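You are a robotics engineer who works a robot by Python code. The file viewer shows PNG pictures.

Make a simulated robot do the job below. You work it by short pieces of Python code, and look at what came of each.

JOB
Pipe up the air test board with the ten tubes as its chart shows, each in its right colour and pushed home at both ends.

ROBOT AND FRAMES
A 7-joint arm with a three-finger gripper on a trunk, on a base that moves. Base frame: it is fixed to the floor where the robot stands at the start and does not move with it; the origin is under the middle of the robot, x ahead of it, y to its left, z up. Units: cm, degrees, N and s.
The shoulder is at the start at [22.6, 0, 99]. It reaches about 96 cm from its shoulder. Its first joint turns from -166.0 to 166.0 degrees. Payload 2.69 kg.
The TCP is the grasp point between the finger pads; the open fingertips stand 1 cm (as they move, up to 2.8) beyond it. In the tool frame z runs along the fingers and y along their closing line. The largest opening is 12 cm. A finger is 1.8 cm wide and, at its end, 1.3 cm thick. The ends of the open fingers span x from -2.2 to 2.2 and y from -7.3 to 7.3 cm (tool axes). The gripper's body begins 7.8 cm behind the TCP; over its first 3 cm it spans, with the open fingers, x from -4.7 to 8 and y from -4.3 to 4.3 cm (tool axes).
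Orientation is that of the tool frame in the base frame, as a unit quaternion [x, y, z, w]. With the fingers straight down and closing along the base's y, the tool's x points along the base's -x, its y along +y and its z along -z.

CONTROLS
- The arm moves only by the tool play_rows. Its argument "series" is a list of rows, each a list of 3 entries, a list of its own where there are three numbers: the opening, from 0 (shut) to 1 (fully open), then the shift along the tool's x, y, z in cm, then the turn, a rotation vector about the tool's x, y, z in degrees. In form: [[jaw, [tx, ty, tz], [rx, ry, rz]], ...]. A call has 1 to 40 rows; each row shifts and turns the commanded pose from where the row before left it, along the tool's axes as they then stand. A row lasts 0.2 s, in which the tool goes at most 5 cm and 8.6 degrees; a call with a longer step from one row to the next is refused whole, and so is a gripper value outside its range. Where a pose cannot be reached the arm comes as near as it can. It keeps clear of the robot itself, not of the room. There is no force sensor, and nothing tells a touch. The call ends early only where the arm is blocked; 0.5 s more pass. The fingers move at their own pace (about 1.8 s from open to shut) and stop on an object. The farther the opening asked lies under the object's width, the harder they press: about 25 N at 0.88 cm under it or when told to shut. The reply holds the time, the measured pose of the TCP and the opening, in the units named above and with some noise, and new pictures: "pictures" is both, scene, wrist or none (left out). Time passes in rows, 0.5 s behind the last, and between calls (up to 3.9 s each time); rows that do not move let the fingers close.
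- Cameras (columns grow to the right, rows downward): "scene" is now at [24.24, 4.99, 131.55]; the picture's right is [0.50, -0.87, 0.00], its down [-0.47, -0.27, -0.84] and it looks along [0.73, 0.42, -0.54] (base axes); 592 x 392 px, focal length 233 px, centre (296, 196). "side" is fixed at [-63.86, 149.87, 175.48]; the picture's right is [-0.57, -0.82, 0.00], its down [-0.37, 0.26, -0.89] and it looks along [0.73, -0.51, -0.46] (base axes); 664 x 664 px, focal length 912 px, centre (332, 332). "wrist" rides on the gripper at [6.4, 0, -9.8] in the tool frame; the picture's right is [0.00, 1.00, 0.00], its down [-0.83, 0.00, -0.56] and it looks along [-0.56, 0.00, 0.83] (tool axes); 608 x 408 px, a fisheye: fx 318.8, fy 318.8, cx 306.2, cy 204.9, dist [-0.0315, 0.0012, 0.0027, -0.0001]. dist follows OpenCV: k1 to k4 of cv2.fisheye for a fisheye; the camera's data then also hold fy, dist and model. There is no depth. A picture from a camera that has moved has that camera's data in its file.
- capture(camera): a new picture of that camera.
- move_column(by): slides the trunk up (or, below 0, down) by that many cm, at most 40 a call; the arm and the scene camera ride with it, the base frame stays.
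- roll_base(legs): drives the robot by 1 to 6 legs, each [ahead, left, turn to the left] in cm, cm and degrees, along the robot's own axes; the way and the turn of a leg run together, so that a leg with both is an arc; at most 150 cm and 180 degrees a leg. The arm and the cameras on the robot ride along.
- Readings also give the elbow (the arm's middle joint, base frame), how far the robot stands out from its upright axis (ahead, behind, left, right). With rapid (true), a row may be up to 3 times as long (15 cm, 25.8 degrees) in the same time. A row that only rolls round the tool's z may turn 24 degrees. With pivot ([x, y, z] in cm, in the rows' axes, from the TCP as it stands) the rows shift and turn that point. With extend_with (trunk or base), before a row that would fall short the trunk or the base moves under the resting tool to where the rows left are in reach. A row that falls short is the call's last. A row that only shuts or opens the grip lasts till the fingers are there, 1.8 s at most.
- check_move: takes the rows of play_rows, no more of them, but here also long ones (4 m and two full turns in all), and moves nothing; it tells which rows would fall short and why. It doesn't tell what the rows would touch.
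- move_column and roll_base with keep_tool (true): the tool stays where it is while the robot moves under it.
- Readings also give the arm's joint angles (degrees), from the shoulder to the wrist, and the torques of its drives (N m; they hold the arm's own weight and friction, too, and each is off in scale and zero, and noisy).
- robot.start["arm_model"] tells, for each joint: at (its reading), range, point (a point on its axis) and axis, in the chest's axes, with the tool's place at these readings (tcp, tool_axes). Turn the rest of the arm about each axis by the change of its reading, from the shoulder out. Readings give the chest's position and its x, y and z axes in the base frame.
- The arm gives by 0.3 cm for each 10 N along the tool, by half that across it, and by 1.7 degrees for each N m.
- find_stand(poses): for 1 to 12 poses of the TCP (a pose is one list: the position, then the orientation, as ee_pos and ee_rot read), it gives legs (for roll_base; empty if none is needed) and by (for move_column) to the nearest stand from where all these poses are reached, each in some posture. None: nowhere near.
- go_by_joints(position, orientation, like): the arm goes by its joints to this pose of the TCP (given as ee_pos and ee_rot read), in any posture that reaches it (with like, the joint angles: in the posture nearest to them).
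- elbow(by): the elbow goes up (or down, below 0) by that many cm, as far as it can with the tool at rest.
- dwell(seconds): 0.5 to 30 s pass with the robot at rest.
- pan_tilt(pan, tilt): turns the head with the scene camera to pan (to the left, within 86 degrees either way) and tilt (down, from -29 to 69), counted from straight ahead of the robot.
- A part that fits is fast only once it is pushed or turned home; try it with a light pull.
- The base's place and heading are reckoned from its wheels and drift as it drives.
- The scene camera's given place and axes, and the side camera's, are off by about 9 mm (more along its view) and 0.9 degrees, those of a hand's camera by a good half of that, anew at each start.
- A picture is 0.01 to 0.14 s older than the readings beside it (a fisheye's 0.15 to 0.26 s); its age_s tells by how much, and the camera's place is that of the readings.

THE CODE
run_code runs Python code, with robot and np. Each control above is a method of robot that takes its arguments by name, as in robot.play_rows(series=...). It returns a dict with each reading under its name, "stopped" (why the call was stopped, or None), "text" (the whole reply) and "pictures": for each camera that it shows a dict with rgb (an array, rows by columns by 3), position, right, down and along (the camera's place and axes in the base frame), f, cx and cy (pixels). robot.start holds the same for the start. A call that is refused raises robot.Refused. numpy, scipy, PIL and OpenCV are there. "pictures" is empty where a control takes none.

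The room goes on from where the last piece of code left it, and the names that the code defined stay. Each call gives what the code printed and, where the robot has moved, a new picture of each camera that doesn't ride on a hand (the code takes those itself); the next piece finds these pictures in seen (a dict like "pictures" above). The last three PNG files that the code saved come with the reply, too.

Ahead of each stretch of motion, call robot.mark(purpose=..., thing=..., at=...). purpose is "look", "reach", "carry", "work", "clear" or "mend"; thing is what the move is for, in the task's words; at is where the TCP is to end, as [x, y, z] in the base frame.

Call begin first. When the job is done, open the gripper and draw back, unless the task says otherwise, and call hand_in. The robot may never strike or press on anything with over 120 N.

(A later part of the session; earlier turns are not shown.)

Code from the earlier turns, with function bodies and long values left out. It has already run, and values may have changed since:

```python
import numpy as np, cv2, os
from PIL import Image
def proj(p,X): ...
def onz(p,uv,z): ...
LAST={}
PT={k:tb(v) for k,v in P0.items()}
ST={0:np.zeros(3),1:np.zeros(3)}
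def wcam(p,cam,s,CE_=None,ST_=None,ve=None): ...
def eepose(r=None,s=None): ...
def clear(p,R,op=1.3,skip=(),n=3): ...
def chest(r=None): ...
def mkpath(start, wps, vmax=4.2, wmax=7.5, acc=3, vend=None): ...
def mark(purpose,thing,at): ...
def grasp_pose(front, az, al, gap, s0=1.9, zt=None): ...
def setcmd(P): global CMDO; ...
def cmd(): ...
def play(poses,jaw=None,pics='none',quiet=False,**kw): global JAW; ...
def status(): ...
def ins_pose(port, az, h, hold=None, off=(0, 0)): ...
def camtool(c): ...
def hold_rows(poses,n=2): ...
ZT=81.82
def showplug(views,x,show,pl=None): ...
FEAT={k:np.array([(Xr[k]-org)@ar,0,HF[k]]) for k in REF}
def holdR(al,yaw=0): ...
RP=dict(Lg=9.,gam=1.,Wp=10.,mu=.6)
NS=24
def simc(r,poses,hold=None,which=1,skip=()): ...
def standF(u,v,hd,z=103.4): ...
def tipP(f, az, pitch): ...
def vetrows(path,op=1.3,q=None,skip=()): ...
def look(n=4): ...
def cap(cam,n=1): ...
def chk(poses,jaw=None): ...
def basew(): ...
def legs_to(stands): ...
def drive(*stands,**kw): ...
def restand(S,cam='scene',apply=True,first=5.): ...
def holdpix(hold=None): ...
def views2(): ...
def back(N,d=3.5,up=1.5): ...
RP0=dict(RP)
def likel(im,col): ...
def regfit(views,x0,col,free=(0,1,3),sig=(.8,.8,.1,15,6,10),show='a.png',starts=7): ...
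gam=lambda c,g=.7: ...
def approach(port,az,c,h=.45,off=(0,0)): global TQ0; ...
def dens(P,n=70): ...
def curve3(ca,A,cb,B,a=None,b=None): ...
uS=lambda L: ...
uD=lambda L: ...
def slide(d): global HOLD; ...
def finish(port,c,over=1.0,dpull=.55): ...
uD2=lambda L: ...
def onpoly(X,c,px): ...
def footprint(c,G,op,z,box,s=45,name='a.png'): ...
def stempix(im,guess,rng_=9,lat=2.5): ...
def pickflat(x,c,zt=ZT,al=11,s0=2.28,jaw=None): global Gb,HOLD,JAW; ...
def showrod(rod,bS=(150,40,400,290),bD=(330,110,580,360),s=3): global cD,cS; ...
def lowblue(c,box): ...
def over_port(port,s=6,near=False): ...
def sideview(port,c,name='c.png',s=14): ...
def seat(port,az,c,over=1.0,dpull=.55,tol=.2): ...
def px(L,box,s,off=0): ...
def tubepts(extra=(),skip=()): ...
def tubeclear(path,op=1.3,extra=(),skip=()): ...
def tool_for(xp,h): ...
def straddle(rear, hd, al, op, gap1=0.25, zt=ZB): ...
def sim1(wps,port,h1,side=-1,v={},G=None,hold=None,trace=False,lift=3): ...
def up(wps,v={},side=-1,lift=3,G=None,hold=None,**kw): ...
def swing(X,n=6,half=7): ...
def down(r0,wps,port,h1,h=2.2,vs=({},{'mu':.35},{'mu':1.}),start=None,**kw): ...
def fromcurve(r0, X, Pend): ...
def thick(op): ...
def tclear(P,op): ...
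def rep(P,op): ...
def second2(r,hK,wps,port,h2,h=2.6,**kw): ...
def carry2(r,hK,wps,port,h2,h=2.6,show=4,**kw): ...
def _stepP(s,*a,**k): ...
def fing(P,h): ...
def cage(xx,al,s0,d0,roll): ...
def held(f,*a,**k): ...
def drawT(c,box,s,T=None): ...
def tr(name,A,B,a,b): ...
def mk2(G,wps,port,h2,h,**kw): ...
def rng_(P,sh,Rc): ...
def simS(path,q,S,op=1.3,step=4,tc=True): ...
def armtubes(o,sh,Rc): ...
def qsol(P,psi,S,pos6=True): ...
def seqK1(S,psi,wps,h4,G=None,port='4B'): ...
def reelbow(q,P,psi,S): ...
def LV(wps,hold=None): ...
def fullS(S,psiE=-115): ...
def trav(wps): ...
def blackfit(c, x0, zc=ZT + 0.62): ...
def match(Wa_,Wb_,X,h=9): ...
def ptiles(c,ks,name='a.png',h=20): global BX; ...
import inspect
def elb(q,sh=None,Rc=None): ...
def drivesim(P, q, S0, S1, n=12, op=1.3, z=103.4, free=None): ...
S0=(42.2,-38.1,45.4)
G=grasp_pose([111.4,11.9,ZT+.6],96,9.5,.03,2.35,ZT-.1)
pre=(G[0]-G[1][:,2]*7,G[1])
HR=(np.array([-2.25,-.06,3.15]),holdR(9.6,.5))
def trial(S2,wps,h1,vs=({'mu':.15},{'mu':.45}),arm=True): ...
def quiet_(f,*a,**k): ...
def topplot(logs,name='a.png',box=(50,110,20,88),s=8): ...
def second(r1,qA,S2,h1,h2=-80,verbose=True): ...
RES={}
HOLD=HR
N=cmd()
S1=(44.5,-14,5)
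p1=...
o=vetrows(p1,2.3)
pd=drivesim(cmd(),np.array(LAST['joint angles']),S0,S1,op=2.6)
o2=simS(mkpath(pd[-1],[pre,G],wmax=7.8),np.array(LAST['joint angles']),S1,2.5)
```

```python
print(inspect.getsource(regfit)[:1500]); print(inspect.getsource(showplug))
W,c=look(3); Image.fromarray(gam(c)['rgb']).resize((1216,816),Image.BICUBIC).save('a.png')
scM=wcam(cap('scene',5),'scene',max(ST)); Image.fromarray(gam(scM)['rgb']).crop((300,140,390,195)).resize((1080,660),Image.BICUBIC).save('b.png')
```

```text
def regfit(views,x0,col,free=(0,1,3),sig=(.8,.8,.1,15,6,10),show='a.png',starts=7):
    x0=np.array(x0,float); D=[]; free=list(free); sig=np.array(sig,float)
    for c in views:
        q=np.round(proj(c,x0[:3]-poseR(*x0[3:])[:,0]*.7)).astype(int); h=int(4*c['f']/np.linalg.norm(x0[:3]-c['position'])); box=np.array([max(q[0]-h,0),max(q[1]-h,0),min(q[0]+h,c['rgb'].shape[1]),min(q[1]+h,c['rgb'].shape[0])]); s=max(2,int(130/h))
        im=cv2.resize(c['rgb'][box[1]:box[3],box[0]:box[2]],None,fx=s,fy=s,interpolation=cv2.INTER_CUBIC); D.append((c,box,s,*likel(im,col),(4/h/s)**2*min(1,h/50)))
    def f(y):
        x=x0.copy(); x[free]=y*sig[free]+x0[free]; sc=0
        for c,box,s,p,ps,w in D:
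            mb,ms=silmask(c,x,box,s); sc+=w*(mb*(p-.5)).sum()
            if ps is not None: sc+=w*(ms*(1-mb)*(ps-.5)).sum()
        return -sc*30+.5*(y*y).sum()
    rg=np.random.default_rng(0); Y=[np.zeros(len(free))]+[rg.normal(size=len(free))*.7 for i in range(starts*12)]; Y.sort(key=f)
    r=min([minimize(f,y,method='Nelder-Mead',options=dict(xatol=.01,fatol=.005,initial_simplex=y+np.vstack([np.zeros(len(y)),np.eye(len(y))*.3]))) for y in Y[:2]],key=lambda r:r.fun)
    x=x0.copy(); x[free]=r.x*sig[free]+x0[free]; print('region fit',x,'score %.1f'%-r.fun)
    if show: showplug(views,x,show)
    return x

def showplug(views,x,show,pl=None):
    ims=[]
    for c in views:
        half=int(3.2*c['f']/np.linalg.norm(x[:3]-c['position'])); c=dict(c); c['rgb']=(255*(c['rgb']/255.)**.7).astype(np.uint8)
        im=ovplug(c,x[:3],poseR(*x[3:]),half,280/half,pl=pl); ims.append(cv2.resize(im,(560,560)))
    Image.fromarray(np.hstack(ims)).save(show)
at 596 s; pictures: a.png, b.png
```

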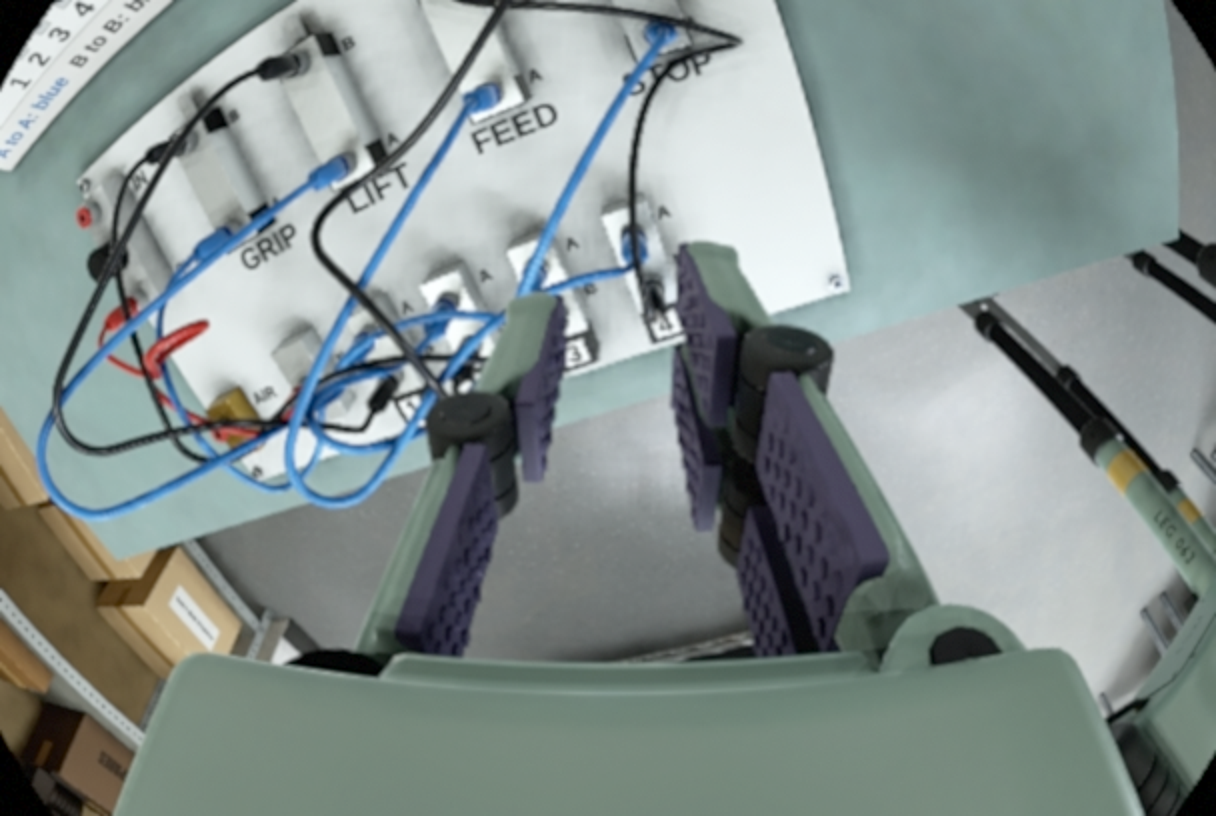

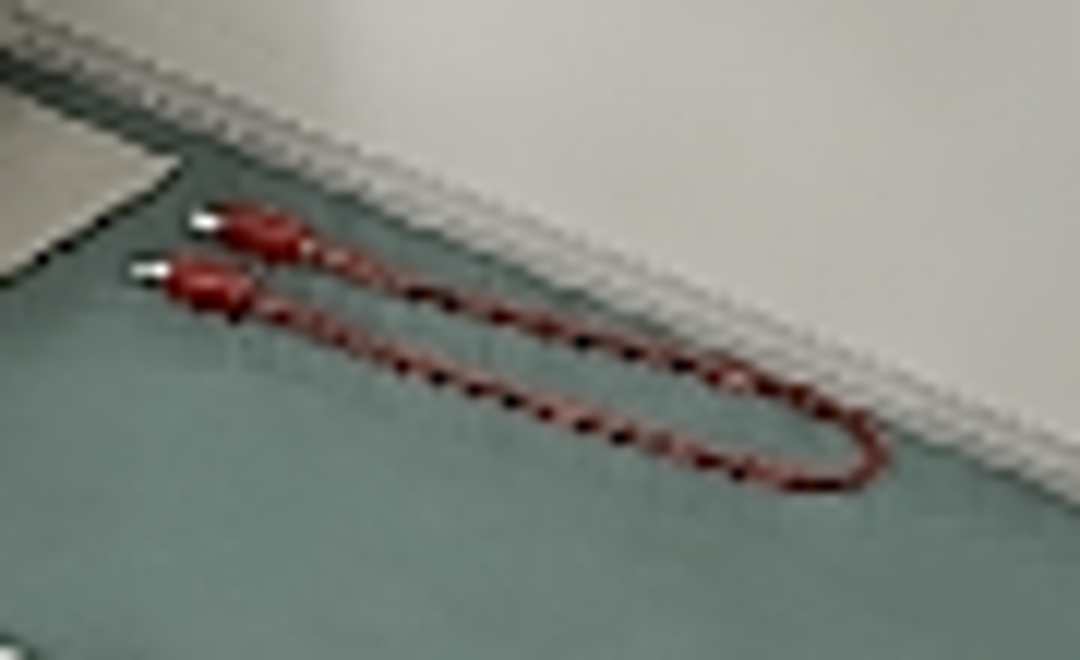

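```python
r=drive(S1); print(LAST['t'],r.get('stopped'))
Sx=cap('scene',3); restand(Sx); setcmd(eepose()); status(); print(basew(),chest()[0])
W,c=look(3); Image.fromarray(gam(c)['rgb']).resize((1216,816),Image.BICUBIC).save('a.png')
```

```text
legs [[12.7, 37.0, -40.4]]
599.3 None
stand [-1.42  0.46 -0.36] was [-1.56  1.84 -0.51] ch0:0.88(0.0,0.0) ch3:0.92(-0.1,0.0) ch6:0.92(0.0,0.0) labS:0.74(0.0,0.0) s_fr:0.79(0.0,-0.3)
t 599.3 tcp [100.22   1.84 111.15] err [ 0. -0.  0.] rot err [ 0. -0. -0.] open 2.6 
   q [-44.5, 112.6, 72.0, 60.8, 77.4, 115.9, 42.5] psi 93 cz 103.42 tq [-0.4, 19.77, -8.66, -0.04, 0.05, 0.0, -0.19]
(array([ 22.38, -16.65,   0.  ]), np.float64(5.142541390464103)) [ 45.07 -14.75 103.42]
at 599 s; pictures: scene, side, a.png
```

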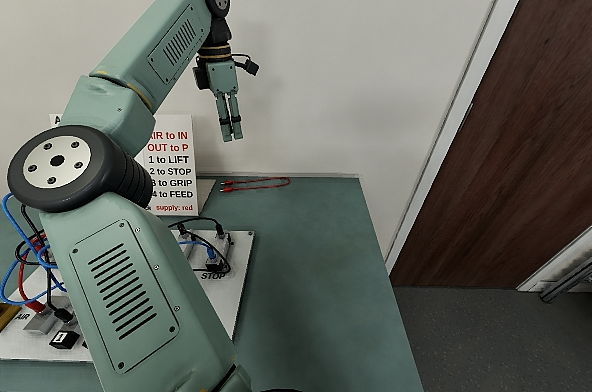

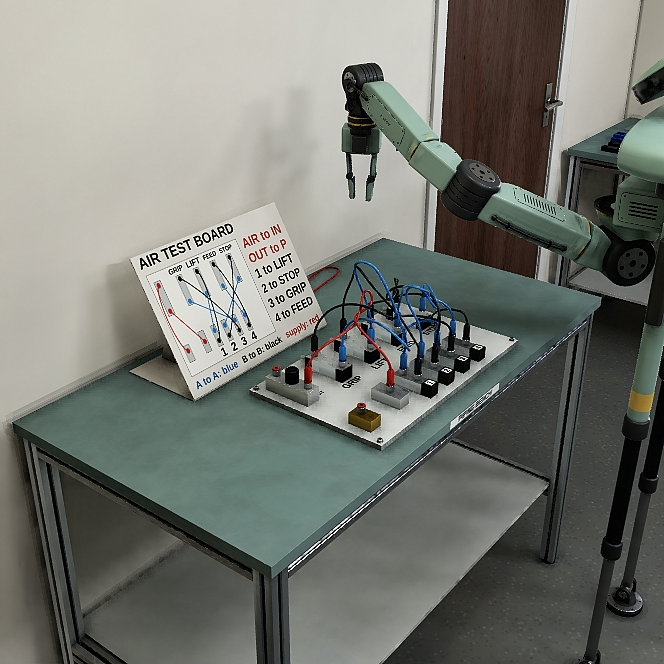

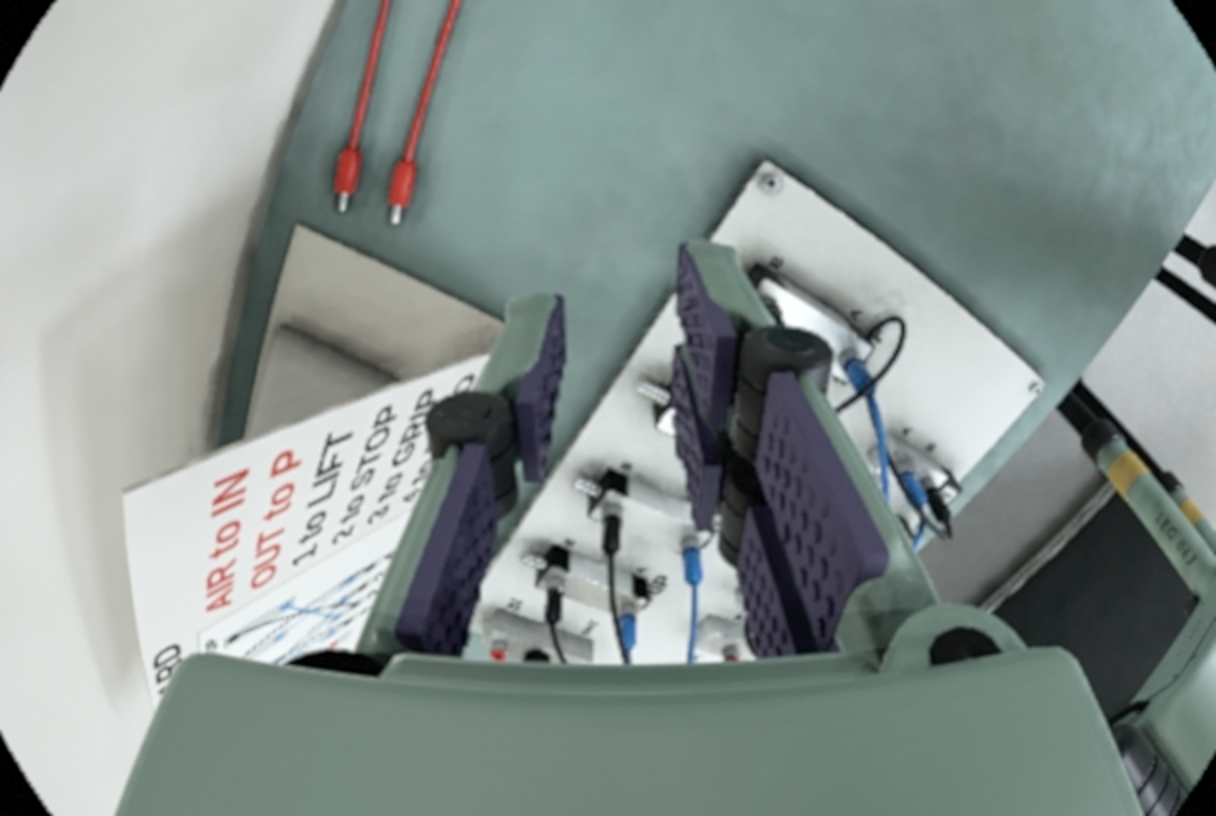

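```python
sc=wcam(Sx,'scene',max(ST))
print('wrist check',{k:np.round(proj(c,PT[k])*2).tolist() for k in('s_fr','s_nr','c_nr','chart_tr')})
f0=onz(c,np.array([400,203])/2,ZT+.6); t0=onz(c,np.array([407,165])/2,ZT+.6); print(f0,t0,np.degrees(np.arctan2(*(f0-t0)[1::-1])))
print(FEAT)
x=regfit([c],[f0[0],f0[1],ZT+.6,96,0,0],'red',show=None); showplug([c,sc],x,'a.png')
```

```text
wrist check {'s_fr': [770.0, 188.0], 's_nr': [1032.0, 396.0], 'c_nr': [1042.0, 387.0], 'chart_tr': [128.0, 499.0]}
[111.04  11.77  82.42] [111.66   9.18  82.42] 103.55958705879937
{'tip': array([1.48, 0.  , 0.24]), 'front': array([0.05, 0.  , 0.59]), 'rim': array([-2.88,  0.  ,  0.36])}
region fit [111.24  11.66  82.42 102.8    0.     0.  ] score 40.5
at 599 s; pictures: a.png
```

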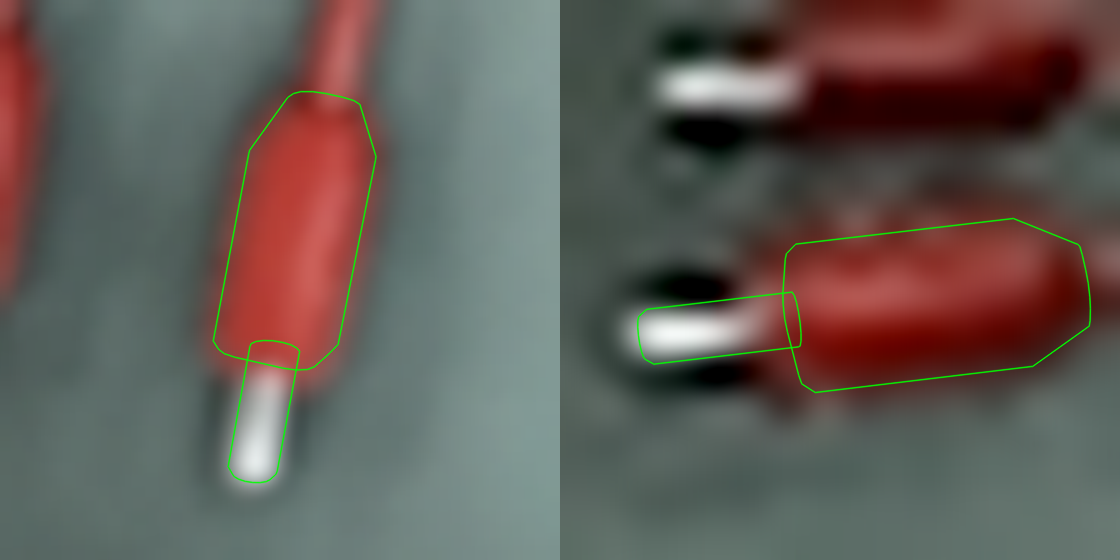

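```python
xR=x.copy(); G=grasp_pose(x[:3],x[3],9.5,.03,2.35,ZT-.1); pre=(G[0]-G[1][:,2]*7,G[1])
p2=mkpath(cmd(),[tipP([108,6,99],-72,95),pre],wmax=7.8); o=vetrows(p2+mkpath(pre,[G]),2.6); sh,Rc=chest(); armtubes(o,sh,Rc); print(elb(o[-1][0]),clear(*G,op=2.6,n=4)); print(chk(p2+mkpath(pre,[G])))
```

```text
end q [-29.  95.  91.  36.  96.  95.  76.] psi 87 min margin 0.0 max step 8 arm (6.9, 'chart') err 0.01
  rows 14 hand ((-0.07, 'pair', 'table'), 13) psi [92, 92, 91, 90, 89, 89, 88, 88, 87, 87, 87, 87, 87, 87]
   arm-tubes (np.float64(3.8), 13, 'SA')
(array([ 77.,   3., 106.]), array([113.,   5., 108.])) [(-0.07, 'pair', 'table'), (2.54, 'wrist', 'wall'), (5.19, 'wrist', 'chart'), (16.82, 'links', 'board')]
every row is in reach
at 599 s; pictures: scene, side
```

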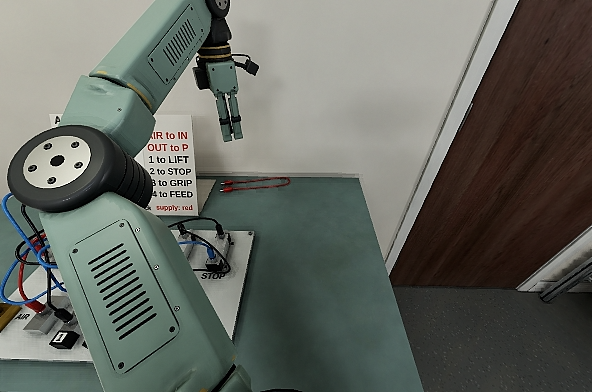

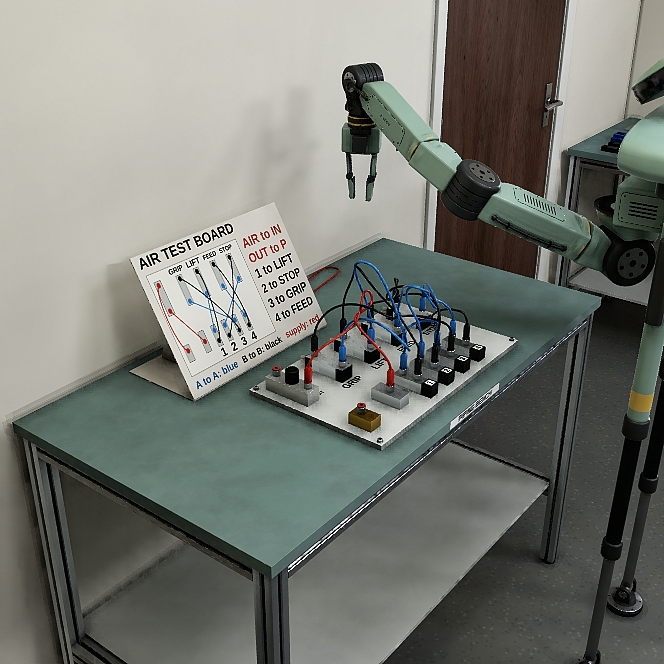

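```python
mark('reach','red tube end (for AIR)',G[0])
play(hold_rows(p2),.22); print(elb(np.array(LAST['joint angles'])))
W,c=look(3); x=regfit([c],xR,'red',show='a.png'); Image.fromarray(gam(c)['rgb']).resize((1216,816),Image.BICUBIC).save('b.png'); print(camtool(c)[0]-cmd()[0])
```

```text
t 601.8 tcp [112.01   7.72  92.19] err [-0.05  0.04  0.07] rot err [-0.11  0.21  0.05] open 2.6 
   q [-24.2, 99.8, 89.7, 28.1, 94.9, 100.7, 80.0] psi 88 cz 103.42 tq [-1.14, 25.59, -5.31, 0.98, 0.26, 0.02, -0.28]
(array([ 78.,  -0., 110.]), array([113.,   4., 115.]))
region fit [111.29  11.77  82.42 102.21   0.     0.  ] score 61.7
[ 0.16 -0.06  0.06]
at 602 s; pictures: scene, side, a.png, b.png
```

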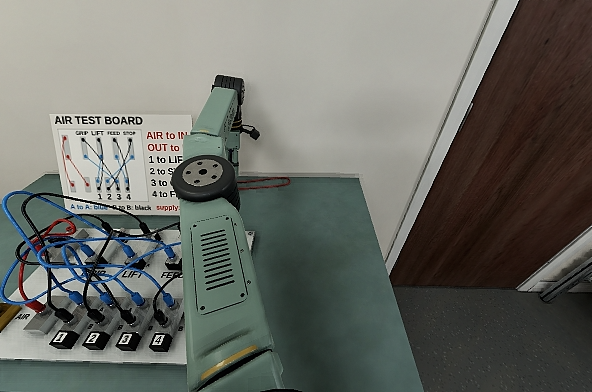

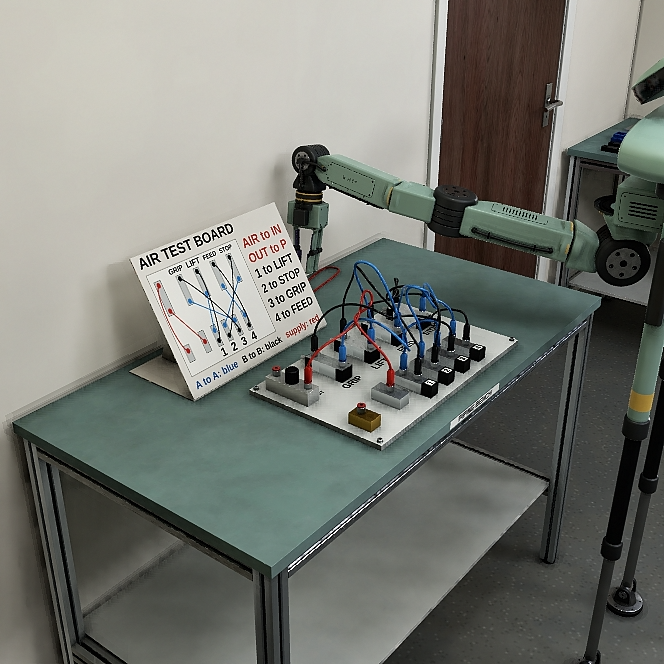

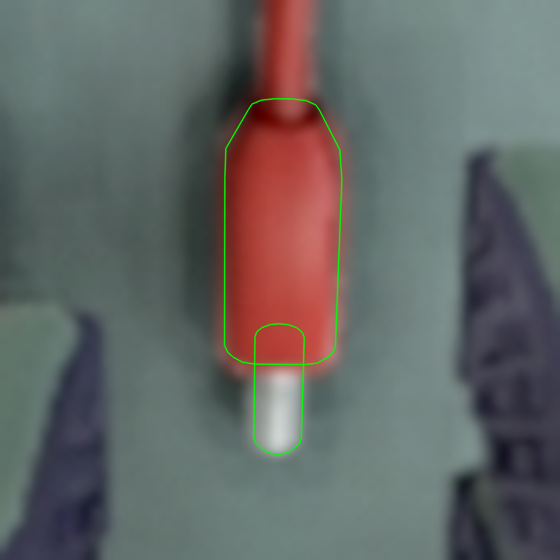

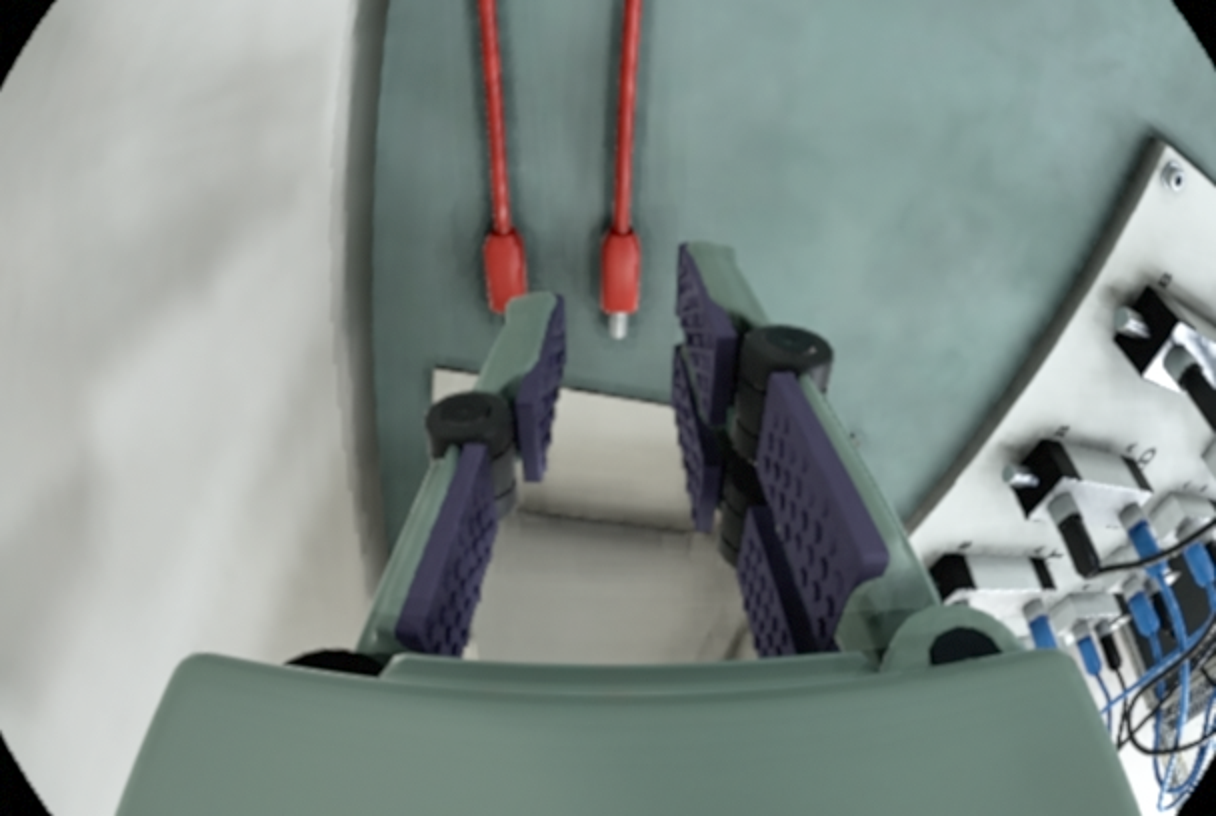

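```python
tq_a=np.array(LAST['joint torques'])
xa,cb=pickflat(x,c,zt=ZT-.1,al=9.5,s0=2.4); print(HOLD, LAST['opening']); Image.fromarray(gam(cb)['rgb']).resize((1216,816),Image.BICUBIC).save('b.png')
```

```text
grasp [111.68   8.92  85.21] [(-0.07, 'pair', 'table'), (2.55, 'wrist', 'wall'), (5.14, 'wrist', 'chart')]
t 603.8 tcp [111.74   9.04  85.21] err [ 0.06  0.12 -0.  ] rot err [-0.06  0.15  0.04] open 2.6 
   q [-28.9, 94.5, 90.9, 35.6, 95.7, 95.4, 77.1] psi 88 cz 103.42 tq [-0.5, 24.94, -6.09, 0.35, 0.39, 0.06, -0.12]
in hand: front [-2.37 -0.02  3.11] lean 9.2 yaw -0.1 s0 2.31
moved [ 0.01 -0.03]
shift [-0.03 -0.1   0.  ]
t 604.7 tcp [111.58   8.93  85.24] err [-0.06  0.11  0.03] rot err [-0.06  0.15  0.04] open 1.3 
   q [-29.3, 94.6, 90.8, 36.5, 95.6, 95.5, 76.6] psi 88 cz 103.42 tq [-0.59, 24.89, -6.22, -0.02, 0.27, 0.07, -0.16]
hold [-2.41 -0.09  3.21  9.65  0.49] +- [0.05 0.02 0.07 0.6  1.  ] res [ 0.04 -0.47 -0.04  0.53  0.43  0.16 -0.1 ]
(array([-2.41, -0.09,  3.21]), array([[-0.99,  0.01, -0.17],
       [ 0.01,  1.  ,  0.  ],
       [ 0.17, -0.  , -0.99]])) 1.3
at 605 s; pictures: scene, side, a.png, b.png
```

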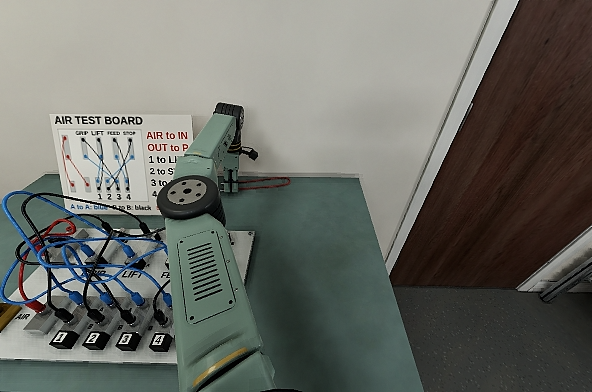

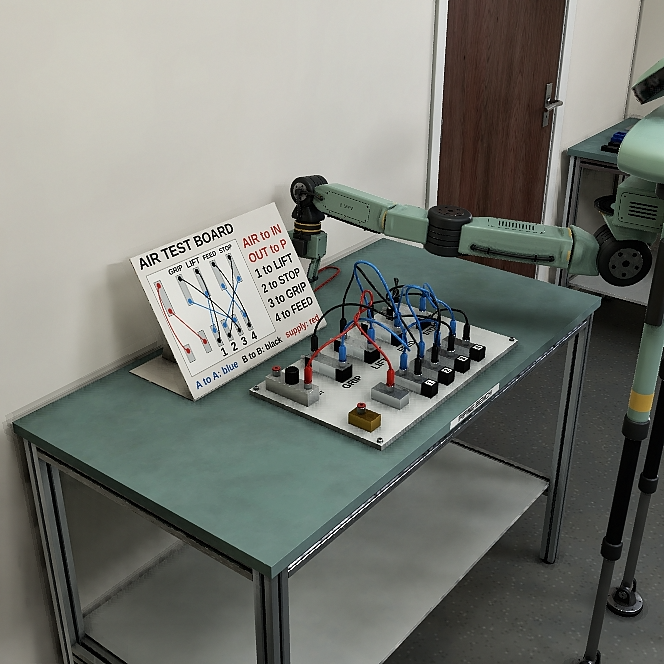

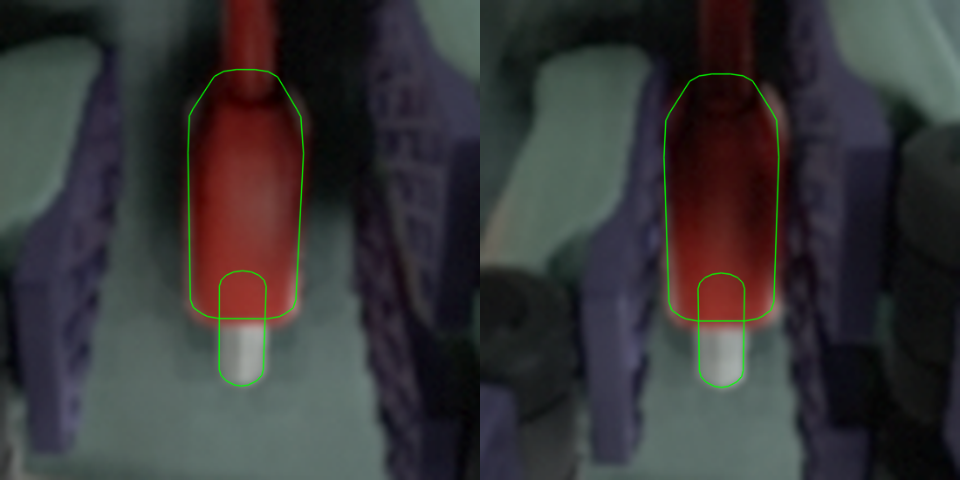

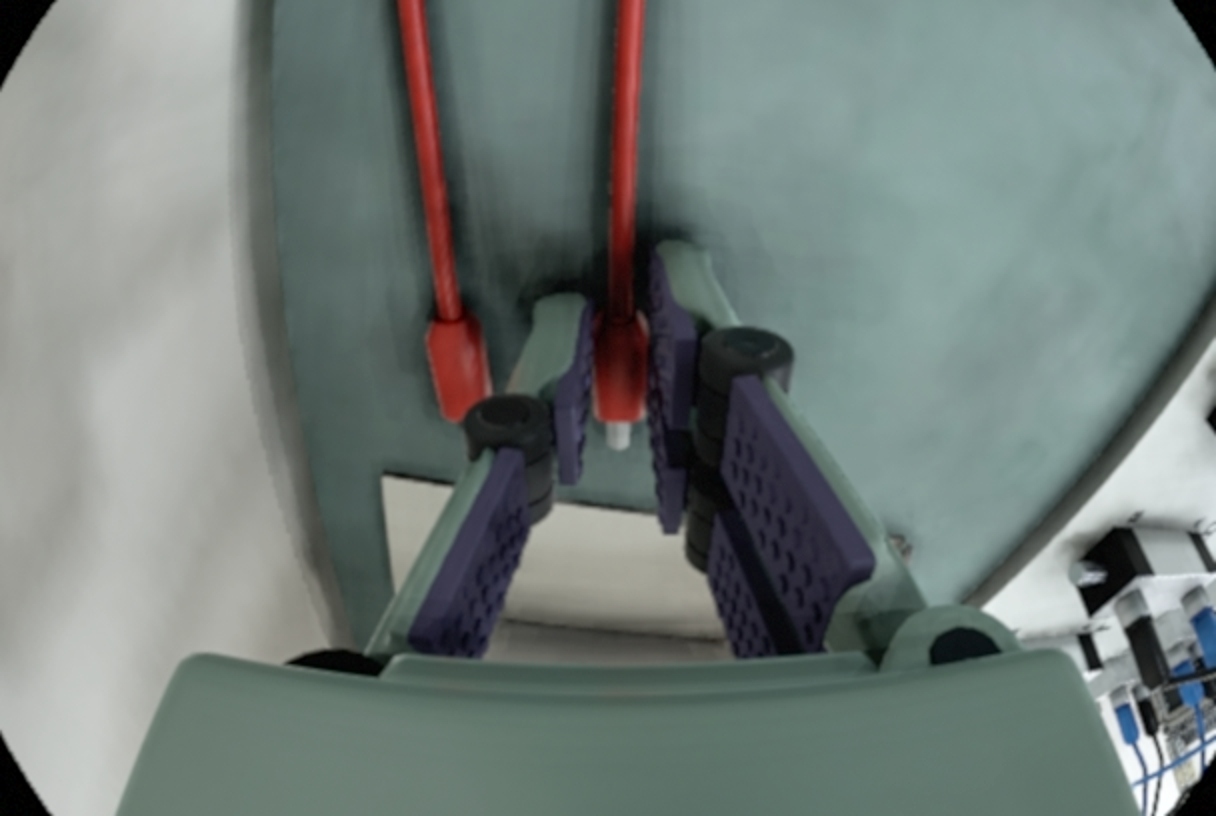

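```python
HOLD=(HOLD[0],holdR(9.6,.5)); S1=(45.07,-14.75,5.14); S2=(26,37,7)
wpsU=[([107.5,4,98],-72,70),([101,-2,116],-45,40),([96,3,135],-5,15)]
for mu in(.5,.2): rU,pU=up(wpsU,{'mu':mu},side=1,vmax=3.6,vend=12)
o3=vetrows(pU); sh,Rc=chest(); armtubes(o3,sh,Rc); qU=o3[-1][0]; print(chk(pU)); print([clear(*P)[0] for P in pU[2::3]])
pd=drivesim(pU[-1],qU,S1,S2); r=rU.copy(); r.log=[]; RP.update(RP0); simc(r,pd+[pd[-1]]*3,HOLD); print('   free end in drive',[np.round(X[NS]).astype(int).tolist() for X in r.log[::2]])
```

```text
free plug [[116, 10, 82], [116, 10, 82], [115, 9, 82], [116, 9, 83], [115, 6, 82], [115, 5, 82], [113, 0, 85], [108, -6, 90], [107, -3, 95], [106, 0, 98], [106, 2, 101], [105, 3, 103], [105, 4, 103]]
  free end front [104.5   4.4 100.4] az 149 el 88 low 99.2
  free plug [[116, 10, 82], [116, 10, 82], [115, 9, 82], [116, 8, 83], [116, 5, 82], [115, 3, 82], [112, -3, 86], [108, -6, 89], [107, -3, 95], [106, 0, 98], [106, 2, 101], [105, 3, 103], [105, 4, 103]]
  free end front [104.6   4.2 100.4] az 146 el 88 low 99.2
  end q [-78. 119.  41.  86.  78.  73. -19.] psi 106 min margin 5.3 max step 8 arm (7.0, 'chart') err 0.01
  rows 25 hand ((0.67, 'pair', 'table'), 0) psi [88, 90, 98, 106, 111, 112, 109, 107, 106]
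   arm-tubes (np.float64(3.9), 0, 'SA')
every row is in reach
[(2.97, 'wrist', 'wall'), (6.54, 'wrist', 'wall'), (11.74, 'box', 'wall'), (15.96, 'single', 'wall'), (19.03, 'single', 'wall'), (21.33, 'single', 'wall'), (22.7, 'pair', 'wall'), (23.27, 'pair', 'wall')]
   drive: arm (21.0, 'table') arm-tubes 19.1 hand (23.33, 'pair', 'wall') base 2.1 end elbow [ 31.  67. 123.] wrist [ 54.  57. 150.] tcp [ 75.  56. 140.]
   hand-tubes 29.1
   free end in drive [[105, 4, 103], [102, 13, 103], [99, 22, 103], [95, 30, 103], [92, 39, 103], [89, 48, 103], [85, 57, 103], [85, 58, 103]]
at 605 s; pictures: scene, side
```

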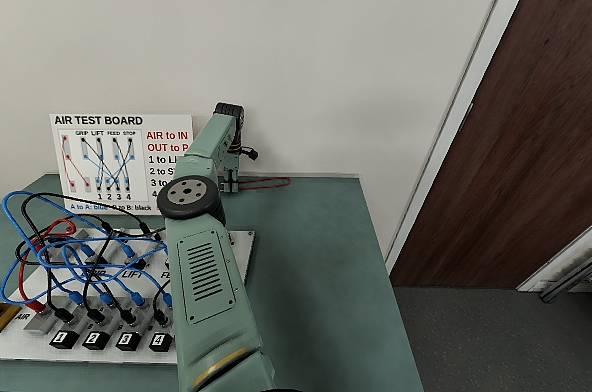

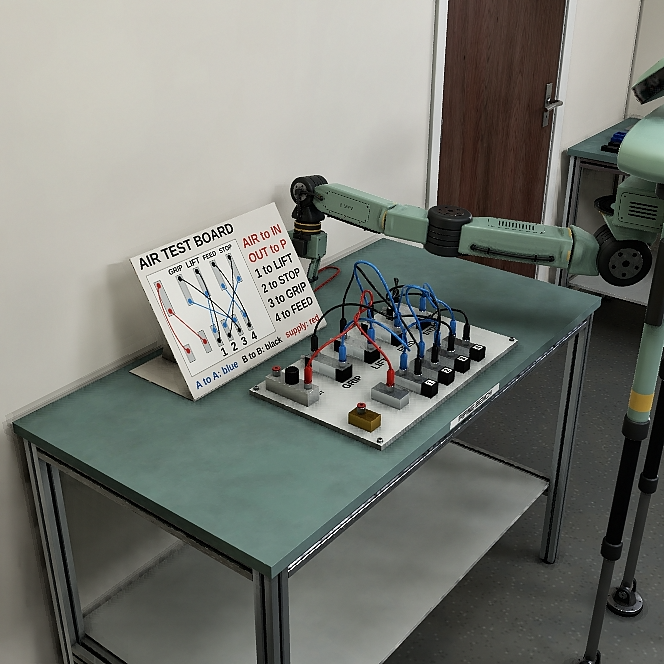

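```python
mark('carry','red tube end to AIR',ins_pose('AIR',-45,2.4)[0])
play(hold_rows(pU,3),0)
W,c=look(3); ob=stempix(W['rgb'],holdpix()['front'],4); print('stem seen minus model',{k:ob[k]-holdpix()[k] for k in ob})
Image.fromarray(gam(c)['rgb']).resize((1216,816),Image.BICUBIC).save('a.png')
sc,sd=views2(); T_={'R2':rU}
Image.fromarray(np.hstack([cv2.resize(drawT(sc,(100,0,360,260),3,T_),(780,780)),cv2.resize(drawT(sd,(220,30,520,330),3,T_),(780,780))])).save('b.png')
```

```text
t 610.6 tcp [ 94.45   3.22 139.97] err [-0.02  0.2  -0.  ] rot err [-0.18 -0.08  0.02] open 1.3 
   q [-72.2, 114.8, 36.5, 85.2, 85.0, 79.2, -19.3] psi 115 cz 103.42 tq [-0.42, 13.4, -7.86, -1.84, 0.64, -1.76, -0.13]
stem seen minus model {'front': array([-0.12, -0.75]), 'tip': array([-0.1 , -0.32])}
at 613 s; pictures: scene, side, a.png, b.png
```

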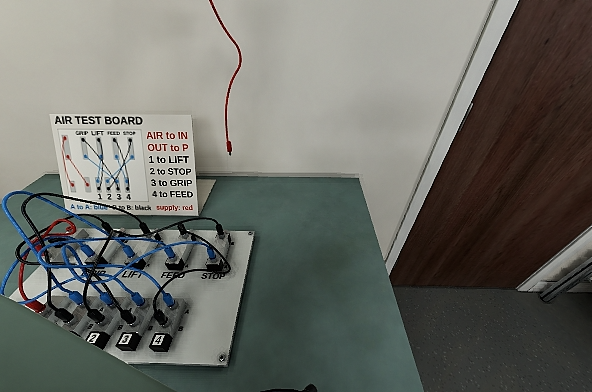

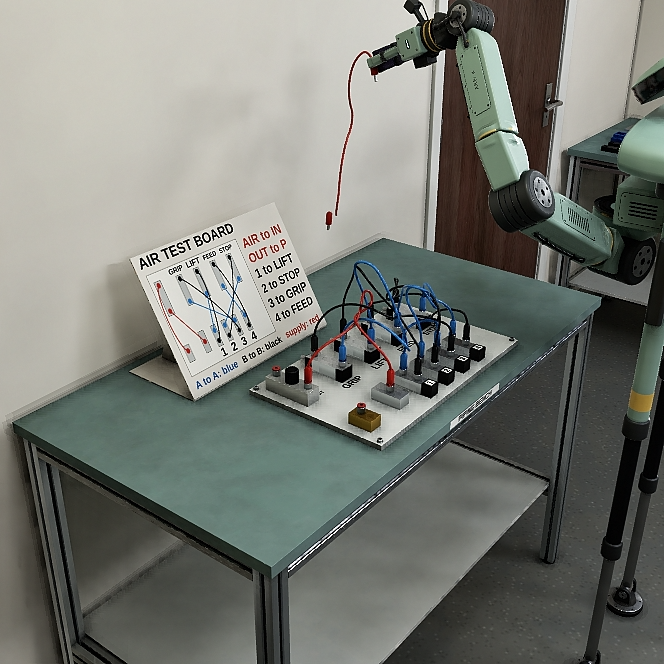

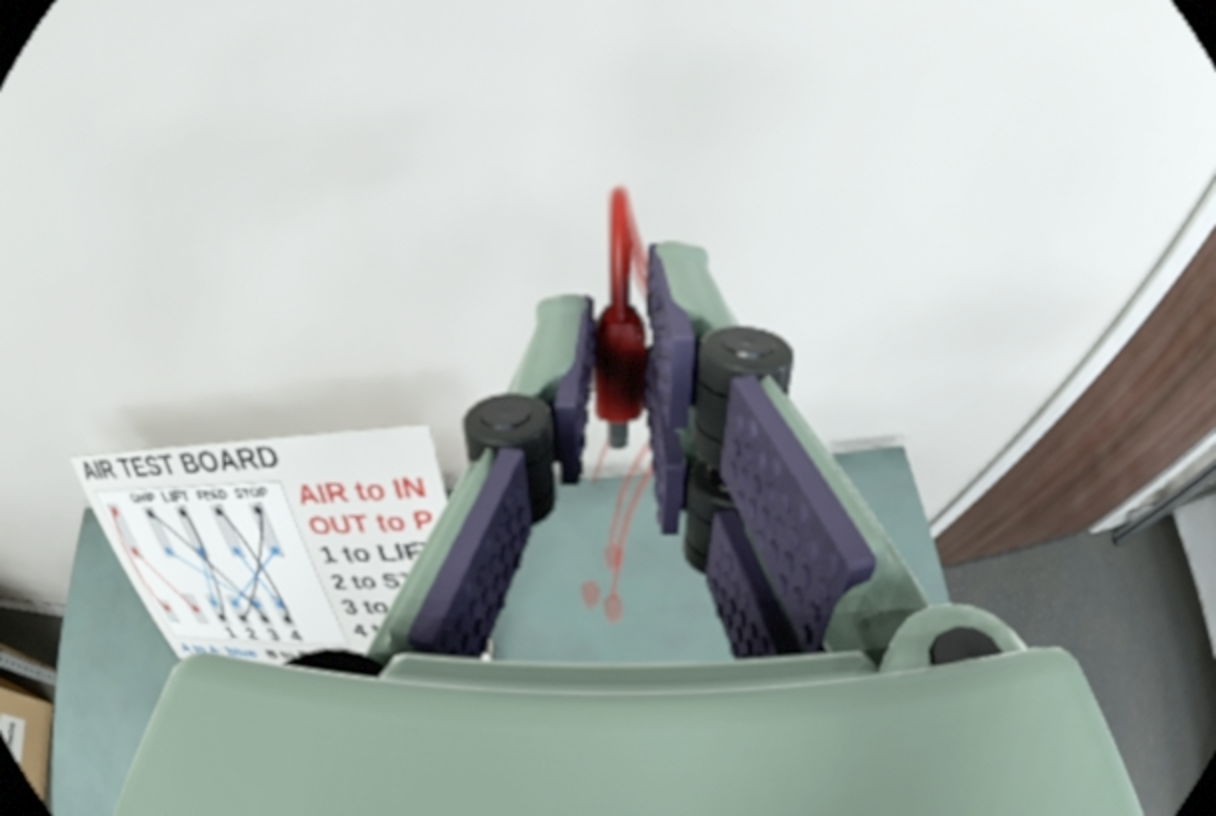

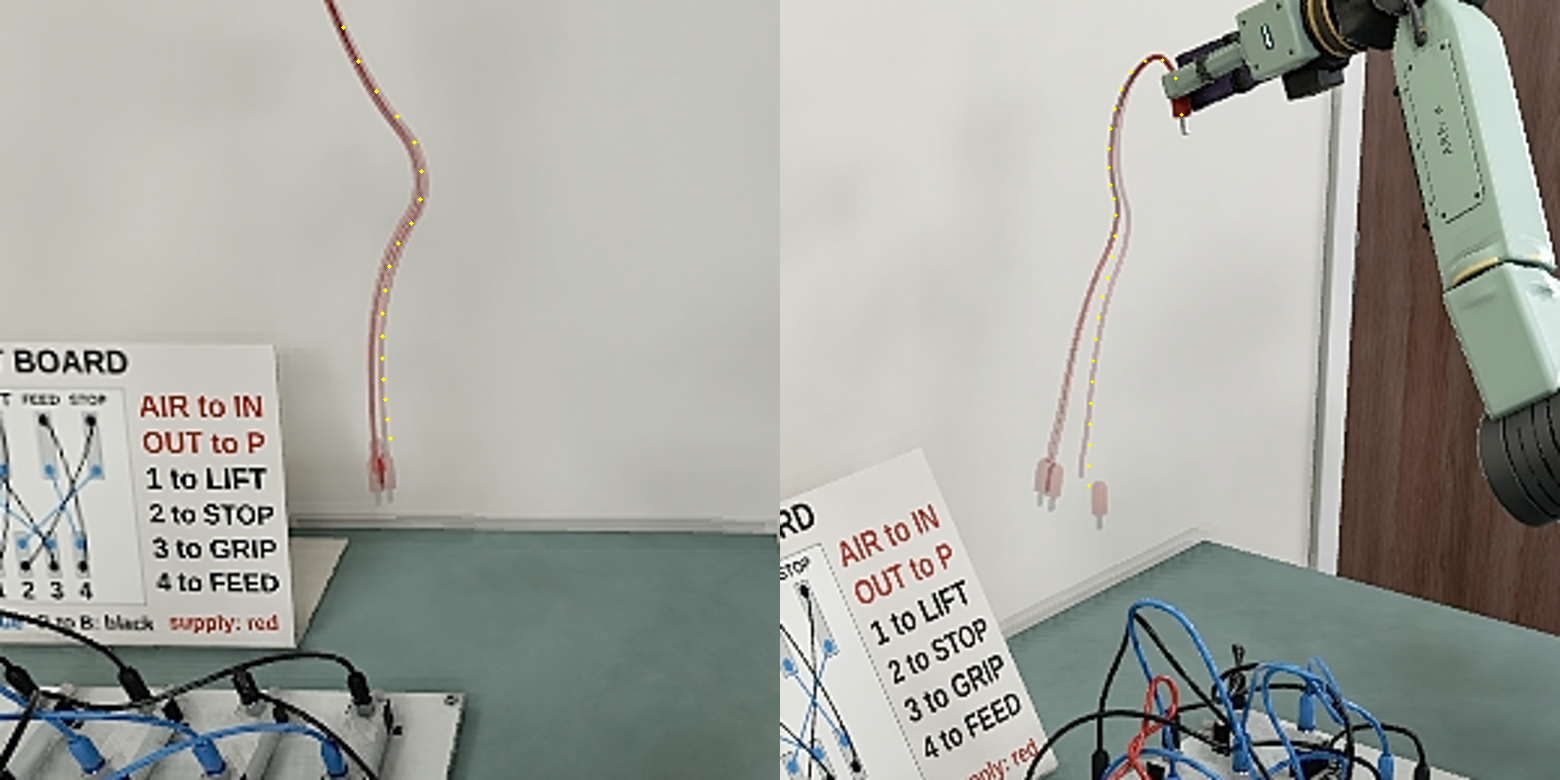

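```python
qU=np.array(LAST['joint angles']); print(elb(qU))
pd=drivesim(cmd(),qU,S1,S2)
for i in range(6):
    D=cap('side',1); im=D['rgb'][150:260,290:390].astype(int); m=(im[...,0]-im[...,1]>60); ys,xs=np.nonzero(m); k=ys>ys.max()-10; print(D['r'].get('t'),xs[k].mean()+290,ys.max()+150)
print(proj(sd,rU.end()[0]))
```

```text
(array([ 54.,  16., 121.]), array([ 73.,   5., 150.]))
   drive: arm (20.5, 'table') arm-tubes 16.6 hand (23.33, 'pair', 'wall') base 2.1 end elbow [ 34.  68. 121.] wrist [ 54.  58. 150.] tcp [ 75.  56. 140.]
   hand-tubes 29.1
None 346.0 230
None 333.95744680851067 226
None 328.15384615384613 223
None 334.04255319148933 225
None 345.83673469387753 229
None 350.83673469387753 230
[338.31 228.04]
at 618 s; pictures: none, as the robot has not moved
```

```python
L_=[]
for i in range(16):
    D=cap('side',1); im=D['rgb'][150:260,290:390].astype(int); m=(im[...,0]-im[...,1]>60); ys,xs=np.nonzero(m); k=ys>ys.max()-10; L_.append(round(xs[k].mean()+290))
print(L_)
```

```text
[332, 338, 347, 347, 341, 334, 333, 340, 346, 346, 337, 334, 337, 343, 344, 344]
at 625 s; pictures: none, as the robot has not moved
```

```python
r=drive(S2); print(LAST['t'],r.get('stopped'))
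Sx=cap('scene',3); restand(Sx); setcmd(eepose()); status(); print(basew(),chest()[0])
W,c=look(1); Image.fromarray(gam(c)['rgb']).resize((1216,816),Image.BICUBIC).save('a.png'); ob=stempix(W['rgb'],holdpix()['front'],4); print('stem seen minus model',{k:ob[k]-holdpix()[k] for k in ob})
```

```text
legs [[-13.3, 52.6, 1.9]]
629.3 None
stand [-1.03  0.07 -0.9 ] was [-1.42  0.46 -0.36] ch2:0.87(0.0,0.0) ch3:0.87(0.0,0.0) ch4:0.70(0.0,0.0) ch5:0.87(0.0,0.0) ch6:0.90(0.0,0.0) ch7:0.91(0.0,0.0) ch8:0.86(0.0,0.0) s_nl:0.92(0.0,0.0) s_nr:0.92(0.0,0.0)
t 629.3 tcp [ 74.9   56.75 140.  ] err [ 0. -0.  0.] rot err [-0.  0.  0.] open 1.3 
   q [-72.2, 114.8, 36.6, 85.3, 85.0, 79.1, -19.3] psi 115 cz 103.45 tq [-1.2, 13.71, -7.53, -1.29, 0.72, -1.64, -0.25]
(array([ 3.54, 34.57,  0.  ]), np.float64(6.803161482542849)) [ 25.92  37.47 103.45]
stem seen minus model {'front': array([-0.12,  0.25]), 'tip': array([-0.1 , -0.32])}
at 631 s; pictures: scene, side, a.png
```

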